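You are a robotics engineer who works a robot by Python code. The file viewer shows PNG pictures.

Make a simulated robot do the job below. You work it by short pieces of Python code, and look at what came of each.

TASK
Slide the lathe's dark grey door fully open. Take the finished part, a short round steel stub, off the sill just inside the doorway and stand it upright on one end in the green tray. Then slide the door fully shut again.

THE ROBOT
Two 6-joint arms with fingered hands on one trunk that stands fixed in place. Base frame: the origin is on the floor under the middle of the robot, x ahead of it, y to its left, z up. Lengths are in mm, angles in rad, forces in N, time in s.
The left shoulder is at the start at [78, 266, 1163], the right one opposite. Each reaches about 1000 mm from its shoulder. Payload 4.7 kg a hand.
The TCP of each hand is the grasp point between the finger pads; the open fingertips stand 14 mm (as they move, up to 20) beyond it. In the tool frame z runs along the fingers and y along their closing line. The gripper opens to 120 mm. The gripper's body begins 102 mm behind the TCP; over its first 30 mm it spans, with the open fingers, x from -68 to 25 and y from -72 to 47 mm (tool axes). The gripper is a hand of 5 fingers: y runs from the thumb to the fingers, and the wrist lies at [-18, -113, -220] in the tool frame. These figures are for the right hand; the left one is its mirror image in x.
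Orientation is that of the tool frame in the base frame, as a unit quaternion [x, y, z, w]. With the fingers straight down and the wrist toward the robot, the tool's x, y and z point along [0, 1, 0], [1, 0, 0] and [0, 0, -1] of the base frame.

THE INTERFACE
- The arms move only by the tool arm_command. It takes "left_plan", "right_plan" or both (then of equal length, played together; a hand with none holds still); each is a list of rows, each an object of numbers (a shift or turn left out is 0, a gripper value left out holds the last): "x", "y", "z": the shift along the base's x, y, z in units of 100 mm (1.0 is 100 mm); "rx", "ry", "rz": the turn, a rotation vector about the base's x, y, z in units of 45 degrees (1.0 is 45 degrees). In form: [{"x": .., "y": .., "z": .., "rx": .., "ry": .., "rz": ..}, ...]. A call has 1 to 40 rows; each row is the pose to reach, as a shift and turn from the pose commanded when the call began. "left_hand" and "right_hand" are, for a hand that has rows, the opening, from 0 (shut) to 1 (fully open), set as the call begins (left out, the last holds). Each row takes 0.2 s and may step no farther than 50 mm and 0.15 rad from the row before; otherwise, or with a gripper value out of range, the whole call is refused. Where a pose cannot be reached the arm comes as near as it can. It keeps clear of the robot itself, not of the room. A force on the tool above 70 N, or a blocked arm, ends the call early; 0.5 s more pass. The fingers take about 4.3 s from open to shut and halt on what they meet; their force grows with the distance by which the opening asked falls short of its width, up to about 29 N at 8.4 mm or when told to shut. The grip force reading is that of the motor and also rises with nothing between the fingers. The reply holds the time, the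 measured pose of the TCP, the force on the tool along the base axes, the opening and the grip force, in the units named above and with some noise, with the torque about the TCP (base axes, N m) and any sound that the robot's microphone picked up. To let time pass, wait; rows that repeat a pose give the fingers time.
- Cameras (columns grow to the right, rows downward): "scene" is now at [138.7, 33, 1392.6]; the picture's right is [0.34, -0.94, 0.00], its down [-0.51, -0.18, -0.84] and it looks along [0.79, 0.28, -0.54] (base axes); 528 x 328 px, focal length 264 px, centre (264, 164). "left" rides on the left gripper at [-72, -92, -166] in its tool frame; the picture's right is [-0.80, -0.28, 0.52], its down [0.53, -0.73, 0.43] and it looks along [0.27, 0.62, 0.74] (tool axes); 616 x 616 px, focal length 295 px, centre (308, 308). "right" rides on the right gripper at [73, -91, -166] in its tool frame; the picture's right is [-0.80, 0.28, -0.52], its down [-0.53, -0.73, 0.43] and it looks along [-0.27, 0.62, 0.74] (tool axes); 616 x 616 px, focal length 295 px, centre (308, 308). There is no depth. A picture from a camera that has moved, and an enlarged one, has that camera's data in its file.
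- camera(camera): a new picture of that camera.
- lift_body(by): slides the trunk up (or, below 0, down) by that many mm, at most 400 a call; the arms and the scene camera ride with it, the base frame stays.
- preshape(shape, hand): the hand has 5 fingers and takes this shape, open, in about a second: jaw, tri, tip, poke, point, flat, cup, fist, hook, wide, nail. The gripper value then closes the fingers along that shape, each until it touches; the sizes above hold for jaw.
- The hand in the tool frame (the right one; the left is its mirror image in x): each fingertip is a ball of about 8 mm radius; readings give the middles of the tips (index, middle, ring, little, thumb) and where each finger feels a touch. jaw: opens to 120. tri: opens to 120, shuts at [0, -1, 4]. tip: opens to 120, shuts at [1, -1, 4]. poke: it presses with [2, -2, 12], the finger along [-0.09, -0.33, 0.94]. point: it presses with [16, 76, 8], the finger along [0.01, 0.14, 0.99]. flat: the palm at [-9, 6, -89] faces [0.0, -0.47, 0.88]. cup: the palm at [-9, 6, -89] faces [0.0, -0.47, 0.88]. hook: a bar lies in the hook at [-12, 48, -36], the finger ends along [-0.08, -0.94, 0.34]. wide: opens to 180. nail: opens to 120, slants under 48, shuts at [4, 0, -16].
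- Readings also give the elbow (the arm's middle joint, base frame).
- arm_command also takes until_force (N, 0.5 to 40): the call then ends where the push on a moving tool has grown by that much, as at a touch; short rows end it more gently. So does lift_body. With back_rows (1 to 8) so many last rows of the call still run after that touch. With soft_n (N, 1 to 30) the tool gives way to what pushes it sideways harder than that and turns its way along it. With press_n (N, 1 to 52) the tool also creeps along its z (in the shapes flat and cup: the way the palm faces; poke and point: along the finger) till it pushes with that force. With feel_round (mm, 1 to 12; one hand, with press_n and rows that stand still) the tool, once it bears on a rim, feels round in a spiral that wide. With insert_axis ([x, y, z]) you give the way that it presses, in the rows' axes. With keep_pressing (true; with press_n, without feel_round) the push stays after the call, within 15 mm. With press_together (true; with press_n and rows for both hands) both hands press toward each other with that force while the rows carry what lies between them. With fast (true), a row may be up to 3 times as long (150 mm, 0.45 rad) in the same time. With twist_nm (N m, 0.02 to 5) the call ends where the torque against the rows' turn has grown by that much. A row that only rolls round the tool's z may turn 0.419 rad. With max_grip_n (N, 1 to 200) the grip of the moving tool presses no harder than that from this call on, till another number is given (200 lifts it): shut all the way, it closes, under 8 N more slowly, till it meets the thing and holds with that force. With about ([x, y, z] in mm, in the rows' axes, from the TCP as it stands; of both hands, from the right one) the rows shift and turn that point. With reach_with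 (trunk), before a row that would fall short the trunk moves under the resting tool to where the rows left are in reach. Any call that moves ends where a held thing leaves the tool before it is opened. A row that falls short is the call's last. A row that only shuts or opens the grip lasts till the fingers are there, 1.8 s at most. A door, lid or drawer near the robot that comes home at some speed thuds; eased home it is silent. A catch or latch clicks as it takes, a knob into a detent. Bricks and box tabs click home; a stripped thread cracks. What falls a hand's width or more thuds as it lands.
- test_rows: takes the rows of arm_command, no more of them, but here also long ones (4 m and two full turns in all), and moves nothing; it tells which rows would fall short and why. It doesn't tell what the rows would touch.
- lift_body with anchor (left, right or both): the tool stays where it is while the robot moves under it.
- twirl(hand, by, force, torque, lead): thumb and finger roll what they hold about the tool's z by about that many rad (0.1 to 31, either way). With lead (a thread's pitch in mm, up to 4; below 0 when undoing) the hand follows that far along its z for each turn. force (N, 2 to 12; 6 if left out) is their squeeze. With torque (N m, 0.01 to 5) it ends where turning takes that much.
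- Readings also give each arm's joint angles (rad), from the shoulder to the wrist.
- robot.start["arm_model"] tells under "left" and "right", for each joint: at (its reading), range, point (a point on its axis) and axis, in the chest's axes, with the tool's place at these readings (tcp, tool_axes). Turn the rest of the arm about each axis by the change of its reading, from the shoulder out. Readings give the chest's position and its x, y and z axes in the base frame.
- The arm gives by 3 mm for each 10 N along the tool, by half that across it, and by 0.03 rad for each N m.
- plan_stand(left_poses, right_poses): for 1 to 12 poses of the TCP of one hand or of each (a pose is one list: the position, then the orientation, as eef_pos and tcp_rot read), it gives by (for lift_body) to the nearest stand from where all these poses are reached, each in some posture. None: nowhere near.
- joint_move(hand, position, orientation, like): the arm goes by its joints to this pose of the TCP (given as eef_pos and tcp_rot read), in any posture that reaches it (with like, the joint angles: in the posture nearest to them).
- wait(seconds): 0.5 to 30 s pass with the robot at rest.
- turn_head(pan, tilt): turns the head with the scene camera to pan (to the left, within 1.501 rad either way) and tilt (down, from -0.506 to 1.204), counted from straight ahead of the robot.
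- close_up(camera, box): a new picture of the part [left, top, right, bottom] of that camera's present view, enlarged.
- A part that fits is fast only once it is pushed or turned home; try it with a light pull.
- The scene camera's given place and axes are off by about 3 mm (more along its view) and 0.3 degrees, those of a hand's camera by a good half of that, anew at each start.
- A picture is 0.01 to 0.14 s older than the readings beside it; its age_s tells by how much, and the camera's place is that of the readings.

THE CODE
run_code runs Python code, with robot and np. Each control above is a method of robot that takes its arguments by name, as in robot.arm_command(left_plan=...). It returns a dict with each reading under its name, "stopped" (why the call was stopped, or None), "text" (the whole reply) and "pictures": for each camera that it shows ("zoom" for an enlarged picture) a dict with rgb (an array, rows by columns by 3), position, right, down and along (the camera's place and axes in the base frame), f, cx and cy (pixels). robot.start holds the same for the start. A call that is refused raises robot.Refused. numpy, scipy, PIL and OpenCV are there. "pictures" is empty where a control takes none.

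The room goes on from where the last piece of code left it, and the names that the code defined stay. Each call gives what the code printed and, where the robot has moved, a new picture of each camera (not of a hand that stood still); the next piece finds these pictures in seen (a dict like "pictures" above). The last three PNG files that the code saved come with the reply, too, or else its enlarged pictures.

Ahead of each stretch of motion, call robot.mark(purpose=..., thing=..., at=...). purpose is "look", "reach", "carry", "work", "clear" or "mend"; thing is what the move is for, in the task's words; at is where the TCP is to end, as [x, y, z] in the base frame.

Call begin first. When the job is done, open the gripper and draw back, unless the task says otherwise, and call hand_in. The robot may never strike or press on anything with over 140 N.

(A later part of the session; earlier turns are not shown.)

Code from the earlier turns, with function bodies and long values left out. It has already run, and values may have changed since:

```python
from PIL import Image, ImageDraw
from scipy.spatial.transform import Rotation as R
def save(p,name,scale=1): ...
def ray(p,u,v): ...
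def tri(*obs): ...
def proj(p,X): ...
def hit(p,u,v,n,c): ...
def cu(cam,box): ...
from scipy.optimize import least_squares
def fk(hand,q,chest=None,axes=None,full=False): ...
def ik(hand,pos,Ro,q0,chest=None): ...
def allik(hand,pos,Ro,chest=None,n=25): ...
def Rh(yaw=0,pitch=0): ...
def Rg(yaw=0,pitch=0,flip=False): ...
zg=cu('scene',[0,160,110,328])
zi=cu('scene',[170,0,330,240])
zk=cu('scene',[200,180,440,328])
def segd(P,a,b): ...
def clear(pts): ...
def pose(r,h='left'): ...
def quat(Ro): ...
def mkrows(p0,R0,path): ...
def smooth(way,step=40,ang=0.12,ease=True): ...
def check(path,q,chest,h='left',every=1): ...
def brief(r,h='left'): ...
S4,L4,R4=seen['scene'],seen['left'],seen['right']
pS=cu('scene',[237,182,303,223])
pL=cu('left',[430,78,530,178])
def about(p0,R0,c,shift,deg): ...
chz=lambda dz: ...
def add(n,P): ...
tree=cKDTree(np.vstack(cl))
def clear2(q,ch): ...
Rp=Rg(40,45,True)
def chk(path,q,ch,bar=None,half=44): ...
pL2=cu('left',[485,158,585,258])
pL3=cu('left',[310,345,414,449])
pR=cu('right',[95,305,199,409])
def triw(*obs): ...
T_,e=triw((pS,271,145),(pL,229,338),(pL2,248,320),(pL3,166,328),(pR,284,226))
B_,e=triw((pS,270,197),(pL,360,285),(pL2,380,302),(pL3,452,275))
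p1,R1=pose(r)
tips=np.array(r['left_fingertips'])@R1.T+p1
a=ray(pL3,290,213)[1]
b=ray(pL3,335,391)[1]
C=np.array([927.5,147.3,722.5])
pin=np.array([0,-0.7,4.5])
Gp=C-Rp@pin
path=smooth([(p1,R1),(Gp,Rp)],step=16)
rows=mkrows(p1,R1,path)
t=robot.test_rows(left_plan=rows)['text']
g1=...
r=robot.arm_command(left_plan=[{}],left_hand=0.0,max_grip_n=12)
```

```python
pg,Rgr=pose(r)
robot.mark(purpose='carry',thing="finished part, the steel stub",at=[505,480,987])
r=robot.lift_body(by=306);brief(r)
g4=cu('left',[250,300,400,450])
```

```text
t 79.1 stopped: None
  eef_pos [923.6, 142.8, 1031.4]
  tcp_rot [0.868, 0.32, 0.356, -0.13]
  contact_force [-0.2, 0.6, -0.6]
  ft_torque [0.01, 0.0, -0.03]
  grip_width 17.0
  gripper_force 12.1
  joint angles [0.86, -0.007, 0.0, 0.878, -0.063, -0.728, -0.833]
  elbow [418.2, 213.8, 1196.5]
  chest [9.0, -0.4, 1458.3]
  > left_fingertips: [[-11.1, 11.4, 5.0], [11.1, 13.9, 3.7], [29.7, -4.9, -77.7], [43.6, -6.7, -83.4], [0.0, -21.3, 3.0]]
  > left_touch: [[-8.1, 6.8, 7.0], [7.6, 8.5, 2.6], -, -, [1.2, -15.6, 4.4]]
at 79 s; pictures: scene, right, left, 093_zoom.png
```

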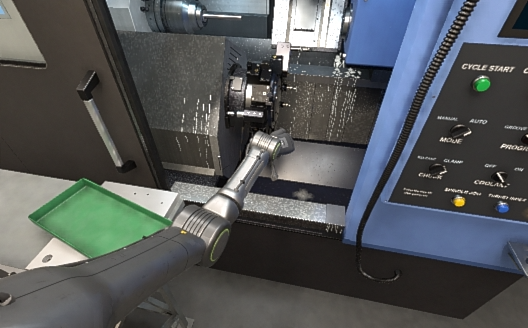

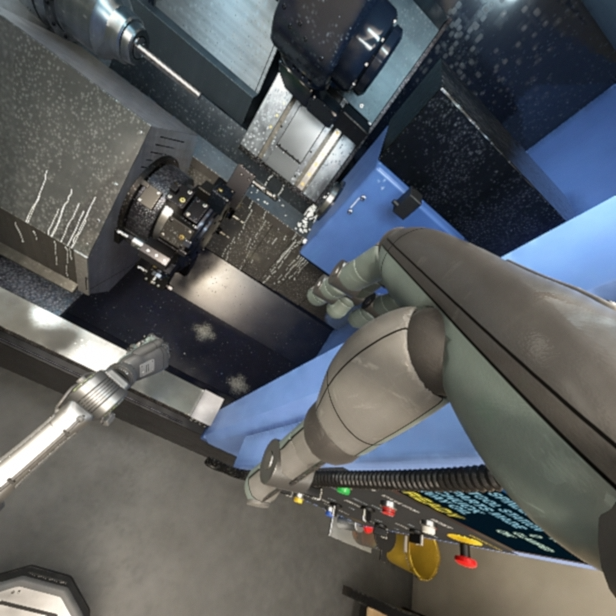

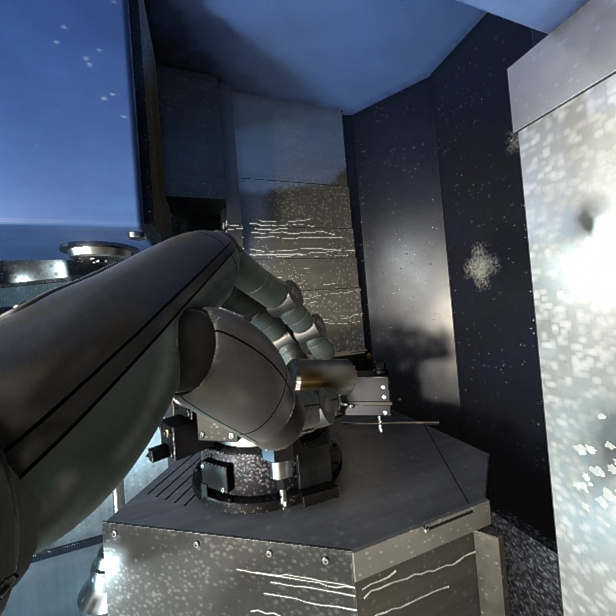

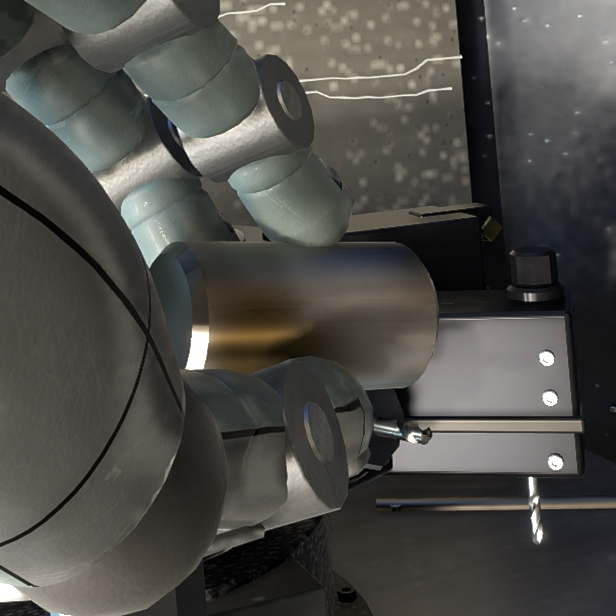

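```python
g5=cu('left',[272,325,376,429]); g6=cu('right',[95,305,199,409])
im=np.asarray(g5['rgb']).astype(np.float32);im=(255*(im/255)**0.6).astype(np.uint8)
Image.fromarray(im).resize((1232,1232),Image.LANCZOS).save('g5.png');save(g6,'g6.png')
```

```text
at 79 s; pictures: g5.png, g6.png
```

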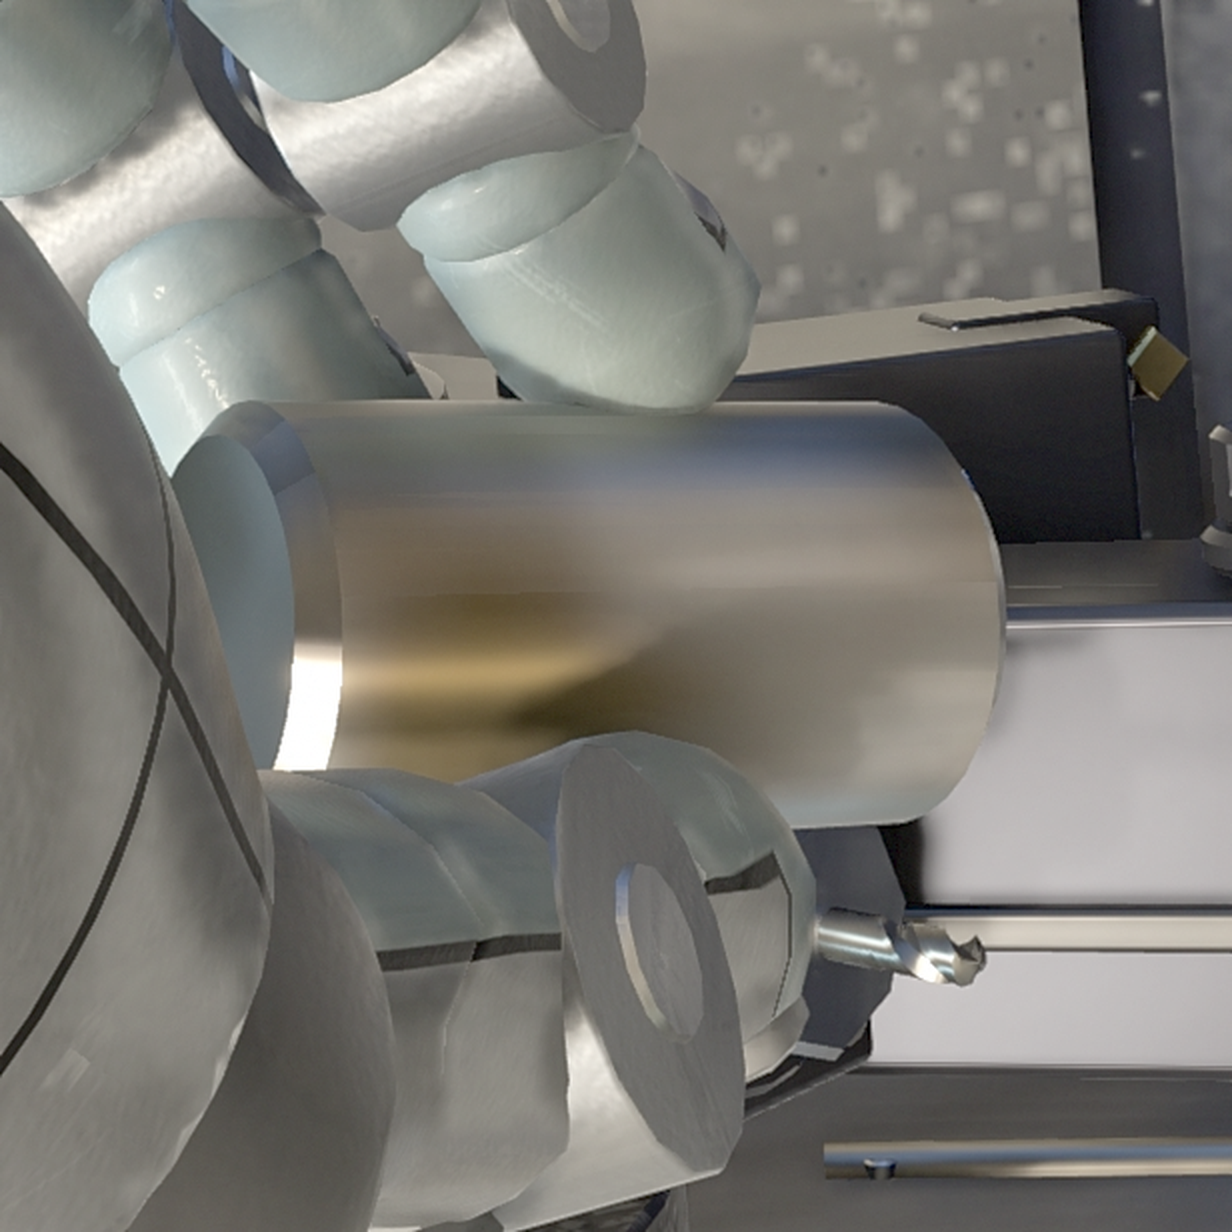

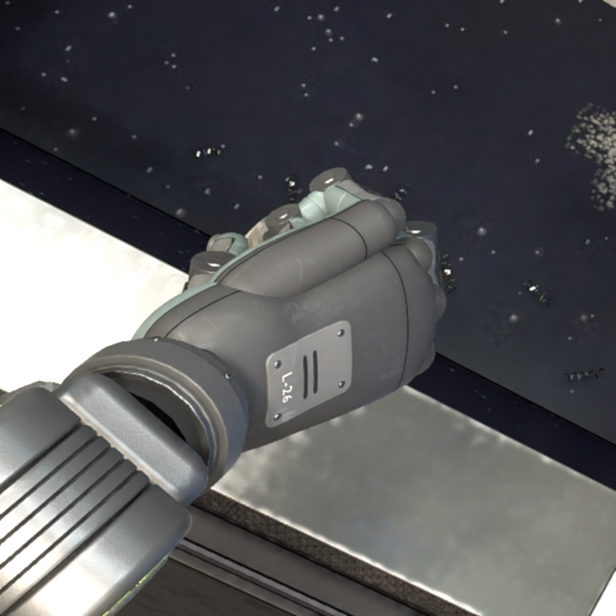

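```python
def circ(p,c,a,rad,n=360):
    u=np.cross(a,[1,0,0]);u/=np.linalg.norm(u);v=np.cross(a,u);th=np.linspace(0,2*np.pi,n)
    X=c+rad*(np.outer(np.cos(th),u)+np.outer(np.sin(th),v))-p['position'];z=X@p['along']
    return np.c_[p['cx']+p['f']*(X@p['right'])/z,p['cy']+p['f']*(X@p['down'])/z]
def pd(poly,pt):
    a=poly[:-1];b=poly[1:];t=np.clip(((pt-a)*(b-a)).sum(1)/((b-a)**2).sum(1),0,1);d=pt-(a+t[:,None]*(b-a));k=np.argmin((d**2).sum(1));e=b[k]-a[k]
    return np.linalg.norm(d[k])*np.sign(e[0]*d[k][1]-e[1]*d[k][0])
def fitcyl(p,side,toprim,botrim,c0,a0=(0,0),rad=12.55,Ls=None):
    def f(x):
        c=x[:3];a=np.array([x[3],x[4],1.]);a/=np.linalg.norm(a);L_=x[5] if Ls is None else Ls;out=[]
        for uv in side:
            o,d=ray(p,*uv);n=np.cross(d,a);n/=np.linalg.norm(n);out.append((abs((c-o)@n)-rad)*p['f']/np.linalg.norm(c-o))
        ct=circ(p,c+a*L_/2,a,rad);cb=circ(p,c-a*L_/2,a,rad)
        out+=[pd(ct,np.array(u,float)) for u in toprim]+[pd(cb,np.array(u,float)) for u in botrim]+[(x[5]-44)*1e-3]
        return out
    s_=least_squares(f,np.r_[c0,a0,44.],x_scale=[1,1,1,.02,.02,1]);x=s_.x;a=np.array([x[3],x[4],1.]);a/=np.linalg.norm(a)
    print('centre',x[:3],'axis',a.round(3),'tilt',np.degrees(np.arccos(a[2])).round(1),'L',x[5].round(1),'rms',np.sqrt(np.mean(s_.fun**2)).round(2))
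    return x[:3],a
_=fitcyl(pL3,[(200,231),(400,196),(250,410),(450,366)],[(183,252),(203,290),(215,335),(218,380),(213,410)],[(440,201),(462,228),(478,265),(484,305),(480,345)],[927.5,147.3,718])
_=fitcyl(g1,[(200,250),(390,225),(230,401),(400,372)],[(178,268),(189,300),(195,340),(196,375)],[(420,235),(433,262),(440,300),(440,335),(434,360)],[927.5,147.3,718])
H=lambda L_:[(u/2,v/2) for u,v in L_]
cc,ax=fitcyl(g5,H([(300,401),(480,401),(860,401),(800,828),(890,824)]),H([(290,425),(315,475),(335,550),(343,650),(338,720),(328,768)]),H([(920,418),(958,470),(988,540),(998,620),(993,710),(970,770),(940,808)]),[927.5,147.3,1023])
p1,R1=pose(r);print('tool frame',R1.T@(cc-p1),R1.T@ax)
```

```text
centre [928.43 147.61 718.51] axis [0.03 0.01 1.  ] tilt 1.8 L 41.8 rms 0.41
centre [930.87 148.15 715.97] axis [0.05 0.   1.  ] tilt 2.6 L 42.6 rms 0.79
centre [ 928.02  147.9  1024.23] axis [-0.11 -0.14  0.98] tilt 10.2 L 41.7 rms 0.61
tool frame [-0.28 -1.03  9.79] [ 0.57  0.04 -0.82]
at 79 s; pictures: none, as the robot has not moved
```

```python
OFF=np.array([5,3,-2.])
def elbclear(q,ch):
    p,Ro,pts=fk('left',q,ch,full=True)
    q2=q.copy();q2[3]+=1e-3;a=R.from_matrix(fk('left',q2,ch)[1]@Ro.T).as_rotvec();a/=np.linalg.norm(a)
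    u=np.cross(a,[0,0,1]);u/=np.linalg.norm(u);v=np.cross(a,u);th=np.linspace(0,6.28,24)
    P=np.vstack([pts[3]+h*a+52*(np.outer(np.cos(th),u)+np.outer(np.sin(th),v)) for h in (-48,0,48)])
    return round(float(tree.query(P)[0].min()))
ch=np.array(r['chest position']);q=np.array(r['left_joint angles'])
for T in ([510,455],[525,465],[530,480],[540,530],[545,560]):
    qq=np.array([0,.5,0,1.8,0.,-1.2,-.3])
    for yaw in (35,45,55,120,130,138):
        qq,e=ik('left',np.array([*T,988.])-OFF,Rg(yaw,55,True),qq,ch)
        print(T,yaw,qq,round(e,3),fk('left',qq,ch,full=True)[2][3].round(),clear2(qq,ch),elbclear(qq,ch))
e1=cu('scene',[150,190,260,280]);e2=cu('scene',[0,220,174,328])
```

```text
[510, 455] 35 [-0.19  0.73  0.    2.07  0.77 -0.91 -0.9 ] 0.0 [  30.  549. 1142.] (24, 'conv', 10) 22
[510, 455] 45 [-0.18  0.65  0.    2.12  0.54 -0.99 -0.69] 0.0 [  31.  523. 1121.] (12, 'conv', 10) 11
[510, 455] 55 [-0.16  0.57  0.    2.15  0.34 -1.09 -0.53] 0.0 [  38.  493. 1098.] (1, 'conv', 10) 2
[510, 455] 120 [ 0.13  0.15  0.    1.98 -0.65 -1.71  0.13] 0.0 [ 166.  325. 1044.] (15, 'conv', 10) 8
[510, 455] 130 [ 0.19  0.15  0.    1.9  -0.72 -1.82  0.25] 0.0 [ 191.  322. 1050.] (21, 'conv', 10) 14
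[510, 455] 138 [ 0.24  0.15  0.    1.84 -0.75 -1.91  0.35] 0.0 [ 211.  323. 1056.] (24, 'conv', 10) 18
[525, 465] 35 [-0.16  0.74  0.    2.02  0.8  -0.9  -0.92] 0.0 [  44.  553. 1144.] (25, 'conv', 10) 22
[525, 465] 45 [-0.15  0.67  0.    2.07  0.57 -0.97 -0.7 ] 0.0 [  45.  529. 1124.] (14, 'conv', 10) 14
[525, 465] 55 [-0.13  0.59  0.    2.11  0.36 -1.07 -0.53] 0.0 [  51.  501. 1103.] (3, 'conv', 10) 3
[525, 465] 120 [ 0.16  0.18  0.    1.93 -0.61 -1.71  0.15] 0.0 [ 179.  339. 1049.] (9, 'conv', 10) 10
[525, 465] 130 [ 0.22  0.18  0.    1.86 -0.68 -1.82  0.27] 0.0 [ 204.  335. 1055.] (16, 'conv', 10) 15
[525, 465] 138 [ 0.27  0.18  0.    1.79 -0.72 -1.9   0.37] 0.0 [ 223.  335. 1062.] (21, 'conv', 10) 22
[530, 480] 35 [-0.15  0.78  0.    1.99  0.84 -0.87 -0.94] 0.0 [  47.  563. 1154.] (31, 'conv', 10) 26
[530, 480] 45 [-0.14  0.71  0.    2.04  0.6  -0.94 -0.71] 0.0 [  48.  542. 1134.] (19, 'conv', 10) 16
[530, 480] 55 [-0.12  0.63  0.    2.08  0.39 -1.04 -0.52] 0.0 [  54.  515. 1113.] (7, 'conv', 10) 7
[530, 480] 120 [ 0.17  0.23  0.    1.91 -0.57 -1.71  0.17] 0.0 [ 182.  357. 1054.] (3, 'conv', 10) 11
[530, 480] 130 [ 0.23  0.22  0.    1.84 -0.64 -1.81  0.29] 0.0 [ 207.  351. 1060.] (11, 'conv', 10) 17
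[530, 480] 138 [ 0.27  0.22  0.    1.77 -0.67 -1.9   0.39] 0.0 [ 227.  351. 1066.] (17, 'conv', 10) 23
[540, 530] 35 [-0.14  0.87  0.    1.87  1.   -0.78 -1.04] 0.0 [  53.  592. 1184.] (43, 'guard', 18) 43
[540, 530] 45 [-0.14  0.82  0.    1.93  0.73 -0.83 -0.75] 0.0 [  52.  576. 1167.] (39, 'conv', 10) 33
[540, 530] 55 [-0.12  0.75  0.    1.98  0.5  -0.93 -0.51] 0.0 [  57.  556. 1146.] (26, 'conv', 10) 22
[540, 530] 120 [ 0.18  0.36  0.    1.85 -0.44 -1.69  0.24] 0.0 [ 186.  411. 1071.] (2, 'conv', 10) 11
[540, 530] 130 [ 0.24  0.34  0.    1.78 -0.5  -1.79  0.34] 0.0 [ 211.  403. 1076.] (9, 'conv', 10) 19
[540, 530] 138 [ 0.28  0.34  0.    1.71 -0.54 -1.87  0.43] 0.0 [ 231.  399. 1082.] (16, 'conv', 10) 26
[545, 560] 35 [-0.14  0.92  0.    1.79  1.11 -0.73 -1.12] 0.0 [  57.  604. 1199.] (24, 'guard', 18) 54
[545, 560] 45 [-0.14  0.88  0.    1.86  0.82 -0.77 -0.8 ] 0.0 [  55.  592. 1184.] (41, 'guard', 18) 43
[545, 560] 55 [-0.12  0.82  0.    1.91  0.57 -0.86 -0.53] 0.0 [  59.  576. 1165.] (38, 'conv', 10) 33
[545, 560] 120 [ 0.18  0.43  0.    1.81 -0.36 -1.66  0.27] 0.0 [ 187.  440. 1084.] (4, 'conv', 10) 10
[545, 560] 130 [ 0.24  0.41  0.    1.74 -0.43 -1.76  0.37] 0.0 [ 212.  430. 1087.] (11, 'conv', 10) 17
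[545, 560] 138 [ 0.29  0.41  0.    1.67 -0.47 -1.84  0.46] 0.0 [ 233.  425. 1093.] (17, 'conv', 10) 24
at 79 s; pictures: 097_zoom.png, 098_zoom.png
```

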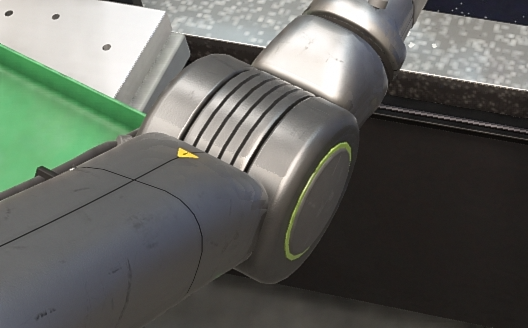

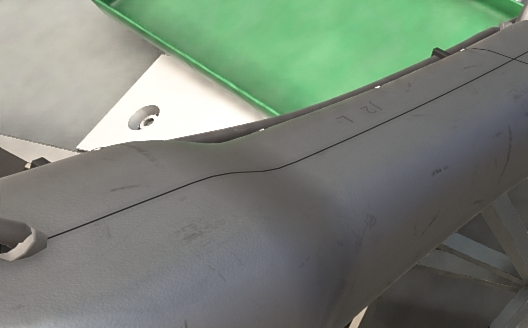

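```python
for uv in [(147,62),(200,178),(250,290),(143,103),(163,150),(186,205),(208,258)]: print(uv,hit(zk,*uv,[1,0,0],299))
print('L4 check',proj(L4,[300,386,998]),proj(L4,[297,637,1085]),hit(L4,420,570,[1,0,0],298),hit(L4,313,602,[1,0,0],305),hit(L4,368,577,[1,0,0],305))
print('bolt',tri((L4,313,602),(zi,267,175),(zg,8,223)))
Rpl=Rg(38,55,True)
WC=[([800,330,1125],Rg(32,50,True)),([670,470,1125],Rg(32,54,True)),([560,515,1070],Rg(38,55,True)),([540,525,1020],Rpl)]
path=smooth([(p1,R1)]+WC,step=30)
qq=q
for p,Ro in path+[(np.array([540,525,988.]),Rpl)]:
    qq,e=ik('left',p-OFF,Ro,qq,ch);pts=fk('left',qq,ch,full=True)[2];print(p.round(),qq,round(e,3),pts[3].round(),pts[4].round(),pts[5].round(),clear2(qq,ch),elbclear(qq,ch))
```

```text
(147, 62) [ 299.   613.8 1093. ]
(200, 178) [ 299.   480.5 1040.2]
(250, 290) [ 299.   387.3 1001. ]
(143, 103) [ 299.   626.  1032.7]
(163, 150) [ 299.   567.  1009.6]
(186, 205) [299.  507.8 985.3]
(208, 258) [299.  458.3 964.6]
L4 check [540.97 511.41] [411.69 563.01] [ 298.   583.7 1216.1] [ 305.   762.6 1250.4] [ 305.   695.1 1166.2]
bolt (array([ 310.5,  753.7, 1259.6]), [5.0, 2.5, 2.8])
[ 918.  153. 1039.] [ 0.83  0.01  0.    0.96 -0.03 -0.79 -0.87] 0.0 [ 413.  218. 1187.] [ 520.  196. 1173.] [ 732.  146. 1211.] (182, 'tray', 14) 179
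[ 908.  171. 1053.] [ 0.79  0.03  0.    1.07  0.03 -0.86 -0.92] 0.0 [ 406.  234. 1176.] [ 513.  214. 1171.] [ 723.  168. 1226.] (170, 'tray', 10) 164
[ 896.  193. 1068.] [ 0.75  0.07  0.    1.18  0.1  -0.95 -0.96] 0.0 [ 398.  253. 1167.] [ 506.  235. 1171.] [ 712.  193. 1242.] (153, 'tray', 10) 148
[ 882.  215. 1083.] [ 0.72  0.11  0.    1.28  0.17 -1.03 -0.99] 0.0 [ 392.  273. 1160.] [ 499.  258. 1172.] [ 700.  219. 1258.] (138, 'tray', 10) 136
[ 868.  237. 1096.] [ 0.69  0.16  0.    1.37  0.23 -1.1  -1.01] 0.0 [ 385.  296. 1156.] [ 492.  282. 1174.] [ 687.  245. 1273.] (124, 'tray', 10) 127
[ 852.  259. 1107.] [ 0.67  0.21  0.    1.45  0.3  -1.15 -1.02] 0.0 [ 378.  320. 1152.] [ 484.  308. 1177.] [ 673.  272. 1286.] (112, 'tray', 10) 123
[ 836.  282. 1117.] [ 0.64  0.27  0.    1.52  0.38 -1.2  -1.02] 0.0 [ 369.  346. 1150.] [ 474.  335. 1179.] [ 658.  299. 1296.] (103, 'tray', 10) 113
[ 819.  305. 1123.] [ 0.61  0.33  0.    1.58  0.45 -1.24 -1.03] 0.0 [ 358.  373. 1149.] [ 462.  364. 1182.] [ 643.  326. 1304.] (98, 'tray', 10) 104
[ 801.  329. 1125.] [ 0.57  0.39  0.    1.63  0.53 -1.25 -1.03] 0.0 [ 344.  402. 1149.] [ 448.  393. 1183.] [ 627.  354. 1307.] (87, 'conv', 10) 95
[ 783.  352. 1125.] [ 0.53  0.45  0.    1.67  0.6  -1.26 -1.01] 0.0 [ 329.  428. 1149.] [ 432.  420. 1185.] [ 611.  379. 1309.] (74, 'conv', 10) 81
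[ 765.  376. 1125.] [ 0.49  0.52  0.    1.71  0.66 -1.26 -0.99] 0.0 [ 312.  455. 1152.] [ 415.  448. 1187.] [ 594.  403. 1310.] (65, 'conv', 10) 69
[ 746.  399. 1125.] [ 0.45  0.58  0.    1.74  0.72 -1.25 -0.98] 0.0 [ 293.  481. 1157.] [ 397.  475. 1192.] [ 577.  427. 1311.] (60, 'conv', 10) 61
[ 727.  421. 1125.] [ 0.41  0.65  0.    1.77  0.79 -1.23 -0.96] 0.0 [ 273.  508. 1164.] [ 377.  502. 1198.] [ 560.  450. 1312.] (59, 'conv', 10) 57
[ 706.  442. 1125.] [ 0.36  0.72  0.    1.8   0.85 -1.2  -0.94] 0.0 [ 251.  534. 1174.] [ 355.  528. 1205.] [ 541.  472. 1314.] (59, 'conv', 10) 56
[ 683.  461. 1125.] [ 0.31  0.79  0.    1.84  0.92 -1.17 -0.92] 0.0 [ 226.  559. 1186.] [ 331.  552. 1215.] [ 520.  493. 1315.] (50, 'guard', 10) 48
[ 658.  476. 1124.] [ 0.24  0.86  0.    1.88  0.96 -1.13 -0.88] 0.0 [ 199.  582. 1198.] [ 305.  573. 1224.] [ 496.  507. 1315.] (45, 'guard', 10) 48
[ 632.  488. 1117.] [ 0.17  0.91  0.    1.93  0.96 -1.08 -0.84] 0.0 [ 169.  598. 1207.] [ 276.  587. 1228.] [ 469.  516. 1308.] (46, 'guard', 13) 60
[ 607.  498. 1105.] [ 0.09  0.95  0.    1.97  0.96 -1.02 -0.79] 0.0 [ 139.  610. 1214.] [ 247.  598. 1230.] [ 444.  522. 1297.] (42, 'guard', 14) 61
[ 583.  506. 1091.] [ 0.01  0.98  0.    2.    0.94 -0.96 -0.76] 0.0 [ 111.  618. 1220.] [ 219.  605. 1229.] [ 420.  528. 1283.] (41, 'guard', 14) 60
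[ 561.  514. 1072.] [-0.06  0.98  0.    2.02  0.91 -0.91 -0.74] 0.0 [  86.  620. 1221.] [ 195.  608. 1223.] [ 399.  532. 1264.] (47, 'guard', 14) 60
[ 548.  521. 1047.] [-0.11  0.96  0.    2.    0.91 -0.85 -0.78] 0.0 [  67.  614. 1213.] [ 176.  607. 1209.] [ 385.  539. 1239.] (55, 'guard', 17) 58
[ 542.  524. 1029.] [-0.13  0.93  0.    1.97  0.91 -0.83 -0.83] 0.0 [  59.  607. 1203.] [ 168.  603. 1196.] [ 379.  541. 1221.] (53, 'guard', 17) 55
[ 540.  525. 1020.] [-0.14  0.92  0.    1.96  0.91 -0.82 -0.85] 0.0 [  55.  604. 1199.] [ 164.  601. 1190.] [ 377.  543. 1213.] (53, 'guard', 17) 53
[540. 525. 988.] [-0.14  0.85  0.    1.9   0.9  -0.8  -0.94] 0.0 [  52.  585. 1176.] [ 161.  587. 1163.] [ 377.  543. 1181.] (44, 'conv', 14) 38
at 79 s; pictures: none, as the robot has not moved
```

```python
WC=[([800,325,1120],Rg(32,50,True)),([670,460,1115],Rg(32,54,True)),([562,508,1065],Rg(38,55,True)),([540,520,1008],Rpl)]
path=smooth([(p1,R1)]+WC,step=28)
rows=mkrows(p1,R1,path)
t=robot.test_rows(left_plan=rows)['text'];print(t)
if t.startswith('every row'):
    robot.mark(purpose='carry',thing="finished part, the steel stub",at=[540,520,988])
    r=robot.arm_command(left_plan=rows);brief(r)
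    g7=cu('left',[272,325,376,429])
    im=np.asarray(g7['rgb']).astype(np.float32);im=(255*(im/255)**0.7).astype(np.uint8)
    Image.fromarray(im).resize((1232,1232),Image.LANCZOS).save('g7.png')
```

```text
every row is in reach
left fingertips at the last pose, as now bent (base frame): [[543.0, 506.0, 998.0], [558.0, 515.0, 1011.0], [521.0, 511.0, 1089.0], [526.0, 517.0, 1102.0], [528.0, 538.0, 1006.0]]
t 85.2 stopped: None
  eef_pos [539.9, 520.4, 1007.8]
  tcp_rot [0.902, 0.307, 0.288, -0.098]
  contact_force [0.1, 0.6, -1.5]
  ft_torque [0.01, -0.01, -0.05]
  grip_width 14.7
  gripper_force 12.1
  joint angles [-0.124, 0.873, 0.0, 1.943, 0.885, -0.827, -0.885]
  elbow [56.4, 592.8, 1182.8]
  chest [4.9, 2.3, 1457.6]
  > left_fingertips: [[-10.2, 12.3, 5.3], [11.1, 13.9, 3.7], [29.7, -4.9, -77.7], [43.6, -6.7, -83.4], [-0.1, -22.3, 4.1]]
  > left_touch: [[-6.5, 7.4, 6.4], [8.4, 8.3, 1.9], -, -, [0.4, -15.7, 4.0]]
  > left joints allow a turn about the tool's z of: [1.571, -3.142]
at 85 s; pictures: scene, left, g7.png
```

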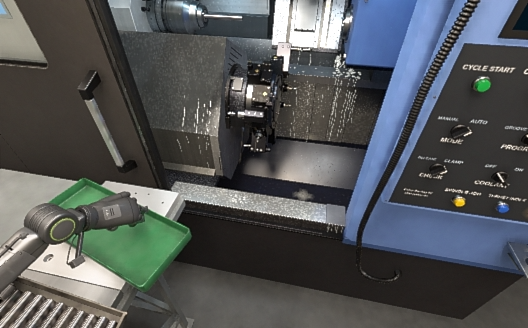

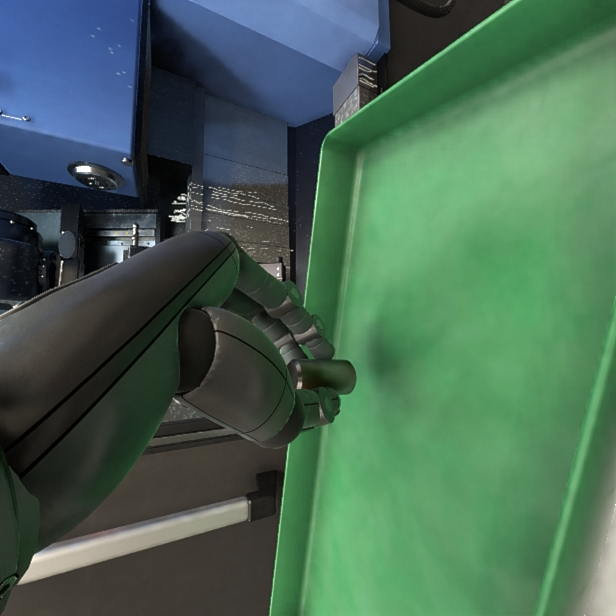

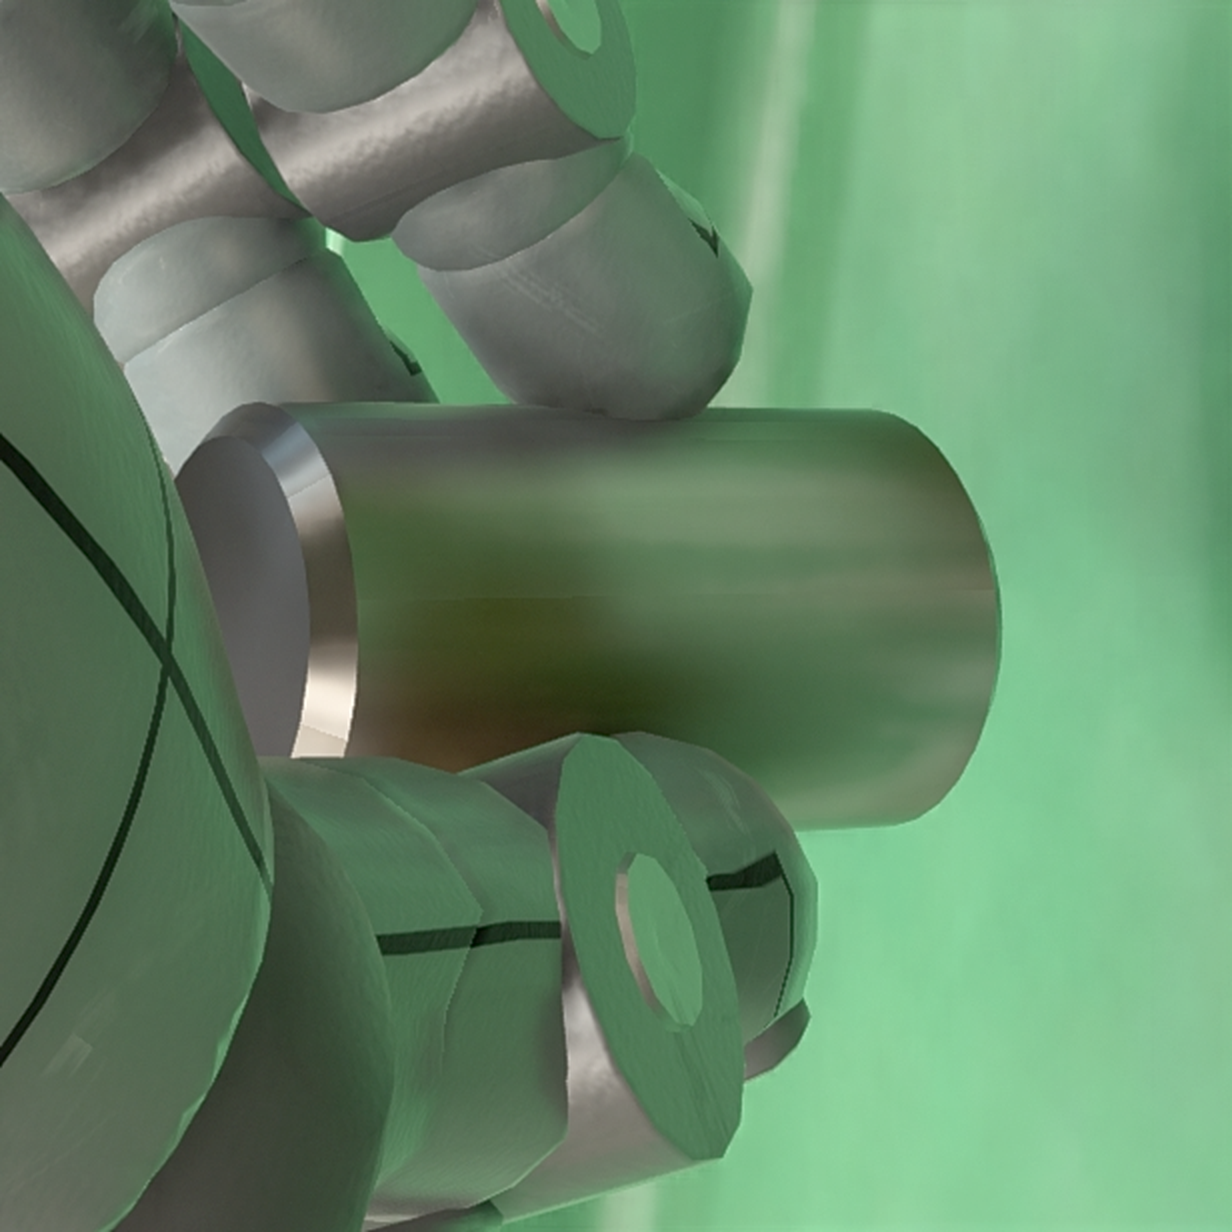

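```python
p1,R1=pose(r)
cc,ax=fitcyl(g7,H([(300,402),(480,404),(860,409),(810,829),(885,826)]),H([(300,418),(325,460),(350,550),(359,650),(354,720),(347,755)]),H([(915,424),(955,470),(984,540),(996,620),(990,700),(968,770),(935,810)]),p1+R1@[0,-1,10])
a=ax-[0.025,0.005,0];a/=np.linalg.norm(a)
w=np.cross(a,[0,0,1]);print('corr deg',np.degrees(w))
if np.linalg.norm(w)<0.14:
    R2=R.from_rotvec(w).as_matrix()@R1
    path=[(p1+[0,0,-4],R.from_rotvec(w*.35).as_matrix()@R1),(p1+[0,0,-8],R.from_rotvec(w*.7).as_matrix()@R1),(p1+[0,0,-12],R2)]+[(p1+[0,0,-12-1.5*i],R2) for i in range(1,14)]
    r=robot.arm_command(left_plan=mkrows(p1,R1,path),until_force=3);brief(r)
    g8=cu('left',[250,300,400,450])
```

```text
centre [544.78 526.37 999.53] axis [-0.   -0.05  1.  ] tilt 2.7 L 41.5 rms 0.53
corr deg [-2.96  1.59  0.  ]
t 88.6 stopped: stopped in row 15 (left hand): the force on the tool changed by as much as was asked; the commanded pose now lies on the row's line, as far along as the tool got
  eef_pos [539.8, 519.3, 982.7]
  tcp_rot [0.908, 0.312, 0.268, -0.079]
  contact_force [-0.2, -0.5, 0.9]
  ft_torque [-0.05, 0.01, -0.01]
  grip_width 15.1
  gripper_force 11.9
  joint angles [-0.115, 0.84, 0.0, 1.871, 0.96, -0.815, -0.958]
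  elbow [60.1, 585.4, 1174.6]
  chest [4.8, 2.2, 1457.6]
  > left_fingertips: [[-10.2, 12.3, 5.3], [11.1, 13.9, 3.7], [29.7, -4.9, -77.7], [43.6, -6.7, -83.4], [0.3, -22.3, 4.1]]
  > left_touch: [[-7.0, 6.9, 7.2], [7.6, 9.3, 2.0], -, -, [1.9, -15.2, 4.3]]
  > left joints allow a turn about the tool's z of: [1.571, -3.142]
  > stopped in row 15 (left hand): the force on the tool changed by as much as was asked; the commanded pose now lies on the row's line, as far along as the tool got
at 89 s; pictures: scene, left, 104_zoom.png
```

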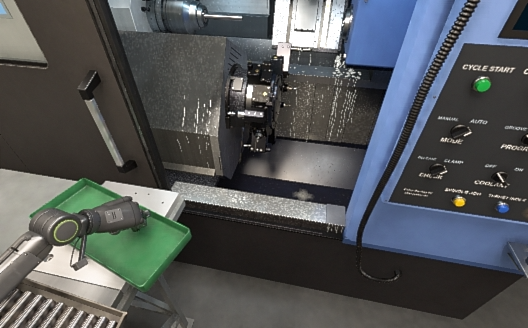

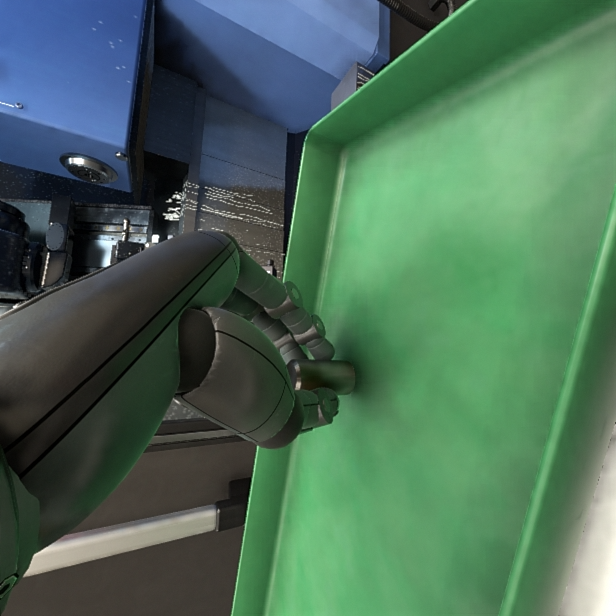

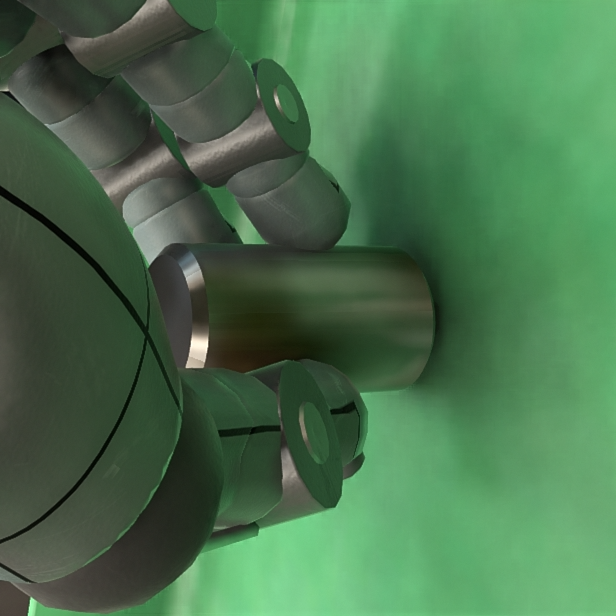

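```python
robot.mark(purpose='clear',thing="finished part, the steel stub",at=[545,515,1060])
r=robot.arm_command(left_plan=[{}],left_hand=0.45);brief(r)
g9=cu('left',[250,300,400,450])
```

```text
t 90.4 stopped: None
  eef_pos [540.1, 517.7, 982.6]
  tcp_rot [0.908, 0.312, 0.268, -0.079]
  contact_force [0.0, 0.0, -0.2]
  ft_torque [0.02, 0.02, -0.02]
  grip_width 54.2
  gripper_force 0.1
  joint angles [-0.115, 0.84, 0.0, 1.869, 0.962, -0.813, -0.962]
  elbow [60.1, 585.4, 1174.6]
  chest [4.7, 2.1, 1457.6]
  > left_mean force: [-0.03, -0.3, 0.15]
  > left_fingertips: [[-10.0, 35.1, 5.2], [10.9, 34.9, 4.9], [28.7, -9.0, -65.6], [44.5, -8.8, -74.8], [1.2, -36.8, 4.1]]
  > left joints allow a turn about the tool's z of: [1.571, -3.142]
at 90 s; pictures: scene, left, 107_zoom.png
```

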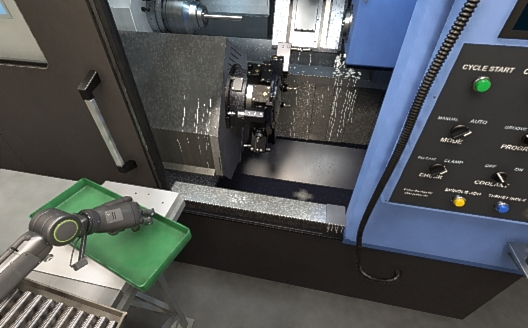

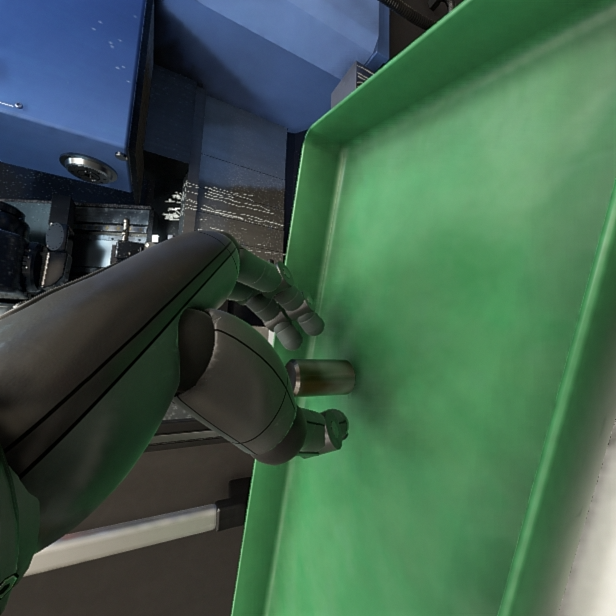

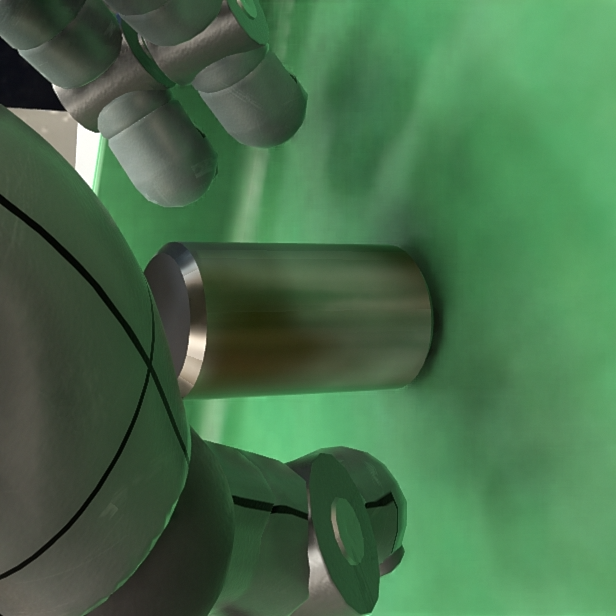

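```python
p1,R1=pose(r);q=np.array(r['left_joint angles']);ch=np.array(r['chest position'])
WA=[(p1+[0,-1,30],R1),([555,505,1062],Rg(36,57,True)),([670,465,1135],Rg(20,50,True)),([752,520,1215],Rg(-8,35,True))]
pathA=smooth([(p1,R1)]+WA,step=30)
WB=[([742,655,1230],Rg(-13,31,True)),([740,709,1216],Rg(-3.5,28,True)),([757,724,1204],Rg(2.5,25,True)),([799,730,1190],Rg(13,20,True))]
pathB=smooth([WA[-1]]+WB,step=28)
qq=chk([(p-OFF,Ro) for p,Ro in pathA],q,ch)
qq=chk([(p-OFF,Ro) for p,Ro in pathB],qq,ch,bar=np.array([787,727])-OFF[:2],half=48)
print(robot.test_rows(left_plan=mkrows(p1,R1,pathA+pathB))['text'])
```

```text
[535. 514. 997.] [-0.12  0.86  0.    1.9   0.96 -0.83 -0.93] 0.0 (45, 'conv', 10)
[ 535.  513. 1021.] [-0.11  0.91  0.    1.94  0.96 -0.85 -0.86] 0.0 (50, 'guard', 17)
[ 542.  508. 1047.] [-0.08  0.94  0.    1.99  0.96 -0.89 -0.81] 0.0 (52, 'guard', 14)
[ 554.  500. 1070.] [-0.04  0.96  0.    2.01  0.97 -0.94 -0.8 ] 0.0 (45, 'guard', 14)
[ 574.  490. 1087.] [ 0.02  0.96  0.    1.99  1.02 -0.97 -0.87] 0.0 (39, 'guard', 14)
[ 596.  480. 1100.] [ 0.08  0.93  0.    1.96  1.05 -1.   -0.94] 0.0 (40, 'guard', 14)
[ 620.  471. 1111.] [ 0.15  0.9   0.    1.92  1.07 -1.04 -1.02] 0.0 (42, 'guard', 13)
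[ 644.  465. 1123.] [ 0.21  0.88  0.    1.87  1.11 -1.07 -1.1 ] 0.0 (47, 'guard', 13)
[ 667.  462. 1138.] [ 0.28  0.87  0.    1.81  1.16 -1.09 -1.2 ] 0.0 (41, 'guard', 10)
[ 685.  465. 1154.] [ 0.31  0.89  0.    1.73  1.29 -1.07 -1.37] 0.0 (37, 'guard', 10)
[ 703.  472. 1169.] [ 0.36  0.91  0.    1.64  1.42 -1.07 -1.56] 0.0 (36, 'guard', 10)
[ 719.  484. 1185.] [ 0.41  0.93  0.    1.53  1.56 -1.1  -1.77] 0.0 (38, 'guard', 10)
[ 734.  500. 1202.] [ 0.47  0.94  0.    1.4   1.69 -1.16 -1.98] 0.0 (44, 'guard', 10)
[ 743.  511. 1212.] [ 0.51  0.95  0.    1.3   1.76 -1.22 -2.11] 0.0 (49, 'guard', 10)
[ 747.  517. 1217.] [ 0.53  0.95  0.    1.25  1.79 -1.25 -2.16] 0.0 (52, 'guard', 10)
[ 746.  528. 1220.] [ 0.54  0.97  0.    1.22  1.81 -1.26 -2.2 ] 0.0 (51, 'guard', 10) fing 225.0 thumb 124.0
[ 744.  550. 1225.] [ 0.56  0.99  0.    1.15  1.86 -1.3  -2.27] 0.0 (48, 'guard', 13) fing 204.0 thumb 104.0
[ 742.  576. 1229.] [ 0.58  1.01  0.    1.05  1.9  -1.35 -2.36] 0.0 (45, 'guard', 13) fing 179.0 thumb 81.0
[ 740.  602. 1231.] [ 0.62  1.03  0.    0.92  1.93 -1.42 -2.46] 0.0 (46, 'guard', 13) fing 153.0 thumb 58.0
[ 738.  628. 1232.] [ 0.69  1.03  0.    0.76  1.93 -1.5  -2.57] 0.0 (52, 'guard', 13) fing 128.0 thumb 34.0
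[ 737.  654. 1232.] [ 0.78  1.04  0.    0.55  1.9  -1.59 -2.71] 0.0 (66, 'guard', 13) fing 103.0 thumb 16.0
[ 736.  680. 1228.] [ 0.76  1.05  0.    0.52  1.92 -1.54 -2.73] 0.0 (55, 'guard', 14) fing 77.0 thumb 18.0
[ 735.  705. 1219.] [ 0.74  1.06  0.    0.49  1.96 -1.47 -2.76] 0.0 (41, 'guard', 14) fing 53.0 thumb 26.0
[ 749.  720. 1207.] [ 0.71  1.04  0.    0.49  2.   -1.36 -2.79] 0.0 (37, 'guard', 14) fing 31.0 thumb 29.0
[ 770.  725. 1198.] [ 0.67  1.02  0.    0.55  2.03 -1.2  -2.78] 0.0 (36, 'guard', 14) fing 24.0 thumb 29.0
[ 786.  727. 1194.] [ 0.66  0.99  0.    0.58  2.04 -1.1  -2.78] 0.0 (41, 'guard', 14) fing 23.0 thumb 30.0
[ 794.  727. 1192.] [ 0.66  0.98  0.    0.58  2.04 -1.05 -2.78] 0.0 (44, 'guard', 14) fing 26.0 thumb 30.0
every row is in reach
left fingertips at the last pose, as now bent (base frame): [[808.0, 698.0, 1179.0], [815.0, 700.0, 1199.0], [747.0, 728.0, 1240.0], [744.0, 728.0, 1257.0], [794.0, 769.0, 1189.0]]
at 90 s; pictures: scene
```

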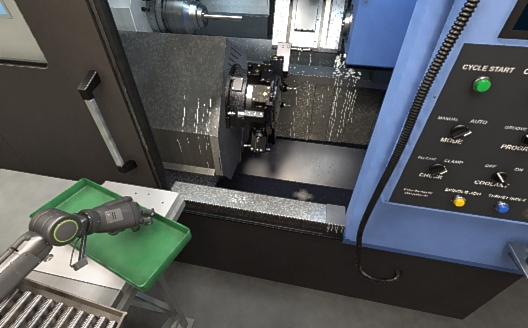

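```python
robot.mark(purpose='clear',thing="finished part, the steel stub",at=[752,520,1215])
r=robot.arm_command(left_plan=mkrows(p1,R1,pathA));brief(r)
if r['stopped'] is None:
    robot.mark(purpose='reach',thing="handle of the lathe's dark grey door",at=[799,730,1190])
    r=robot.preshape(shape='jaw',hand='left')
    p1,R1=pose(r)
    r=robot.arm_command(left_plan=mkrows(p1,R1,smooth([(p1,R1)]+WB,step=28)),left_hand=0.58,max_grip_n=200);brief(r)
    c1=cu('scene',[60,180,170,248])
```

```text
t 94.0 stopped: None
  eef_pos [753.3, 522.0, 1214.6]
  tcp_rot [0.886, -0.06, 0.459, 0.036]
  contact_force [-0.1, -0.1, 0.2]
  ft_torque [0.0, 0.04, -0.03]
  grip_width 54.2
  gripper_force 0.1
  joint angles [0.541, 0.956, 0.0, 1.244, 1.794, -1.251, -2.166]
  elbow [285.5, 596.7, 1279.9]
  chest [7.1, 4.0, 1457.7]
  > left_fingertips: [[-10.0, 35.1, 5.2], [10.9, 34.9, 4.9], [28.7, -9.0, -65.6], [43.2, -10.3, -74.5], [1.2, -36.8, 4.1]]
  > left joints allow a turn about the tool's z of: [1.396, -1.222]
t 98.2 stopped: None
  eef_pos [797.2, 730.6, 1189.9]
  tcp_rot [0.814, 0.092, 0.57, -0.068]
  contact_force [0.3, -0.4, -0.1]
  ft_torque [-0.02, 0.0, -0.01]
  grip_width 69.4
  gripper_force 0.1
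  joint angles [0.644, 0.986, 0.0, 0.623, 2.039, -1.035, -2.758]
  elbow [309.0, 596.1, 1307.8]
  chest [6.0, 4.2, 1457.4]
  > left_fingertips: [[-6.8, 43.0, 4.9], [13.1, 43.8, 4.0], [33.0, 44.1, -0.5], [50.9, 45.5, -13.7], [0.1, -44.1, 3.0]]
  > left joints allow a turn about the tool's z of: [1.047, -0.873]
at 98 s; pictures: scene, left, 114_zoom.png
```

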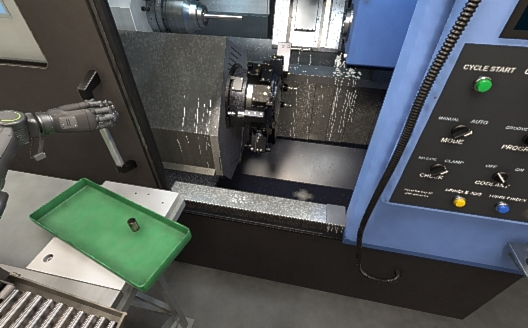

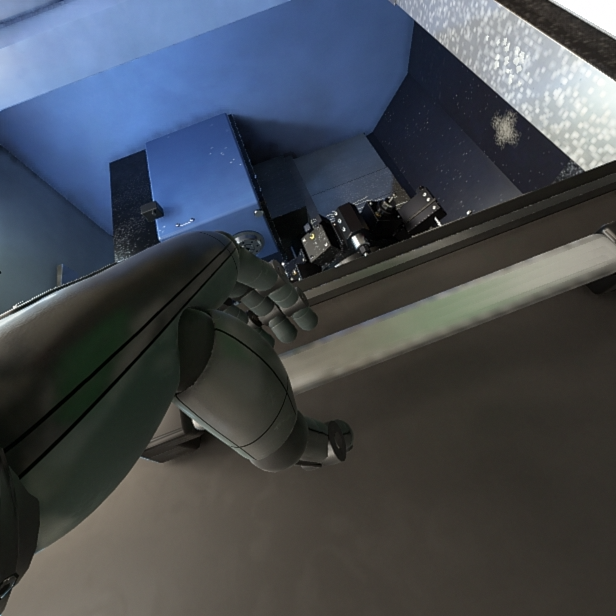

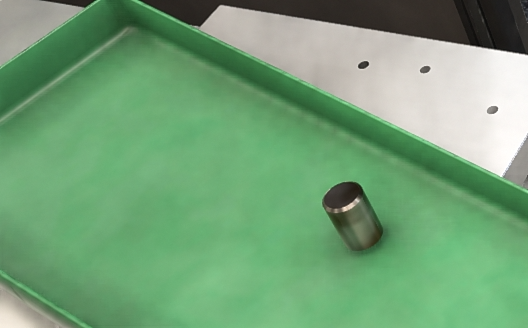

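```python
print(proj(c1,[545,525,998]),proj(c1,[545,525,952]))
r=robot.arm_command(left_plan=[dict(x=0.02)]*2,left_hand=0.0);brief(r)
p1,R1=pose(r);q=np.array(r['left_joint angles']);ch=np.array(r['chest position'])
bar=np.array([787,727,p1[2]]);print(R1.T@(bar-p1))
def closepose(d):
    yaw=np.interp(d,[0,200,550,780,900],[0,-21,-26,-35,-37]);return about(p1,R1,bar,[2*min(1,d/100),-d,0],yaw)
w=np.r_[3,7,12,17,21,[24]*27,21,17,13,9,6];D=np.cumsum(w)*785/w.sum()
path=[closepose(d) for d in D]
chk([(p-OFF,Ro) for p,Ro in path[::3]],q,ch)
print(robot.test_rows(left_plan=mkrows(p1,R1,path+[closepose(820),closepose(845)]))['text'])
```

```text
[340.43 194.91] [363.22 236.32]
t 100.1 stopped: None
  eef_pos [798.2, 729.8, 1191.2]
  tcp_rot [0.813, 0.092, 0.571, -0.068]
  contact_force [-0.3, 0.0, 0.2]
  ft_torque [0.02, 0.02, -0.01]
  grip_width 23.2
  gripper_force 0.1
  joint angles [0.639, 0.986, 0.0, 0.637, 2.037, -1.028, -2.747]
  elbow [304.6, 600.0, 1306.6]
  chest [5.9, 4.1, 1457.4]
  > left_fingertips: [[-7.4, 16.3, 4.4], [13.1, 17.4, 4.8], [32.8, 17.1, -0.2], [50.9, 20.0, -13.9], [0.2, -24.2, 3.6]]
  > left_touch: [-, -, -, -, [-1.7, -16.6, 0.6]]
  > left joints allow a turn about the tool's z of: [1.047, -0.873]
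[ -3.91   0.18 -10.86]
[ 793.  724. 1193.] [ 0.63  0.98  0.    0.65  2.04 -1.03 -2.75] 0.0 (37, 'guard', 13)
[ 794.  686. 1193.] [ 0.59  0.97  0.    0.77  2.02 -1.03 -2.7 ] 0.0 (34, 'guard', 13)
[ 796.  615. 1193.] [ 0.55  0.93  0.    0.93  1.99 -1.05 -2.63] 0.0 (40, 'guard', 13)
[ 795.  540. 1193.] [ 0.54  0.88  0.    1.05  1.94 -1.1  -2.58] 0.0 (57, 'guard', 13)
[ 795.  467. 1193.] [ 0.52  0.81  0.    1.23  1.83 -1.05 -2.45] 0.0 (67, 'guard', 10)
[ 795.  394. 1193.] [ 0.5   0.71  0.    1.39  1.67 -1.01 -2.3 ] 0.0 (82, 'guard', 10)
[ 795.  320. 1193.] [ 0.51  0.6   0.    1.5   1.49 -1.01 -2.17] 0.0 (74, 'conv', 10)
[ 795.  247. 1193.] [ 0.53  0.46  0.    1.58  1.31 -1.04 -2.07] 0.0 (72, 'conv', 10)
[ 795.  174. 1193.] [ 0.56  0.31  0.    1.62  1.15 -1.08 -2.02] 0.0 (79, 'conv', 10)
[ 795.  100. 1193.] [ 0.6   0.18  0.    1.6   1.04 -1.12 -2.03] 0.0 (96, 'tray', 10)
[ 795.   27. 1193.] [ 0.64  0.04  0.    1.55  0.95 -1.14 -2.06] 0.0 (130, 'tray', 10)
[ 795.  -37. 1193.] [ 0.68 -0.06  0.    1.49  0.89 -1.14 -2.1 ] 0.0 (169, 'tray', 10)
[ 795.  -65. 1193.] [ 0.7  -0.11  0.    1.45  0.86 -1.13 -2.12] 0.0 (187, 'tray', 10)
every row is in reach
left fingertips at the last pose, as now bent (base frame): [[797.0, -137.0, 1183.0], [803.0, -140.0, 1202.0], [805.0, -141.0, 1221.0], [798.0, -141.0, 1244.0], [814.0, -102.0, 1190.0]]
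at 100 s; pictures: scene, left
```

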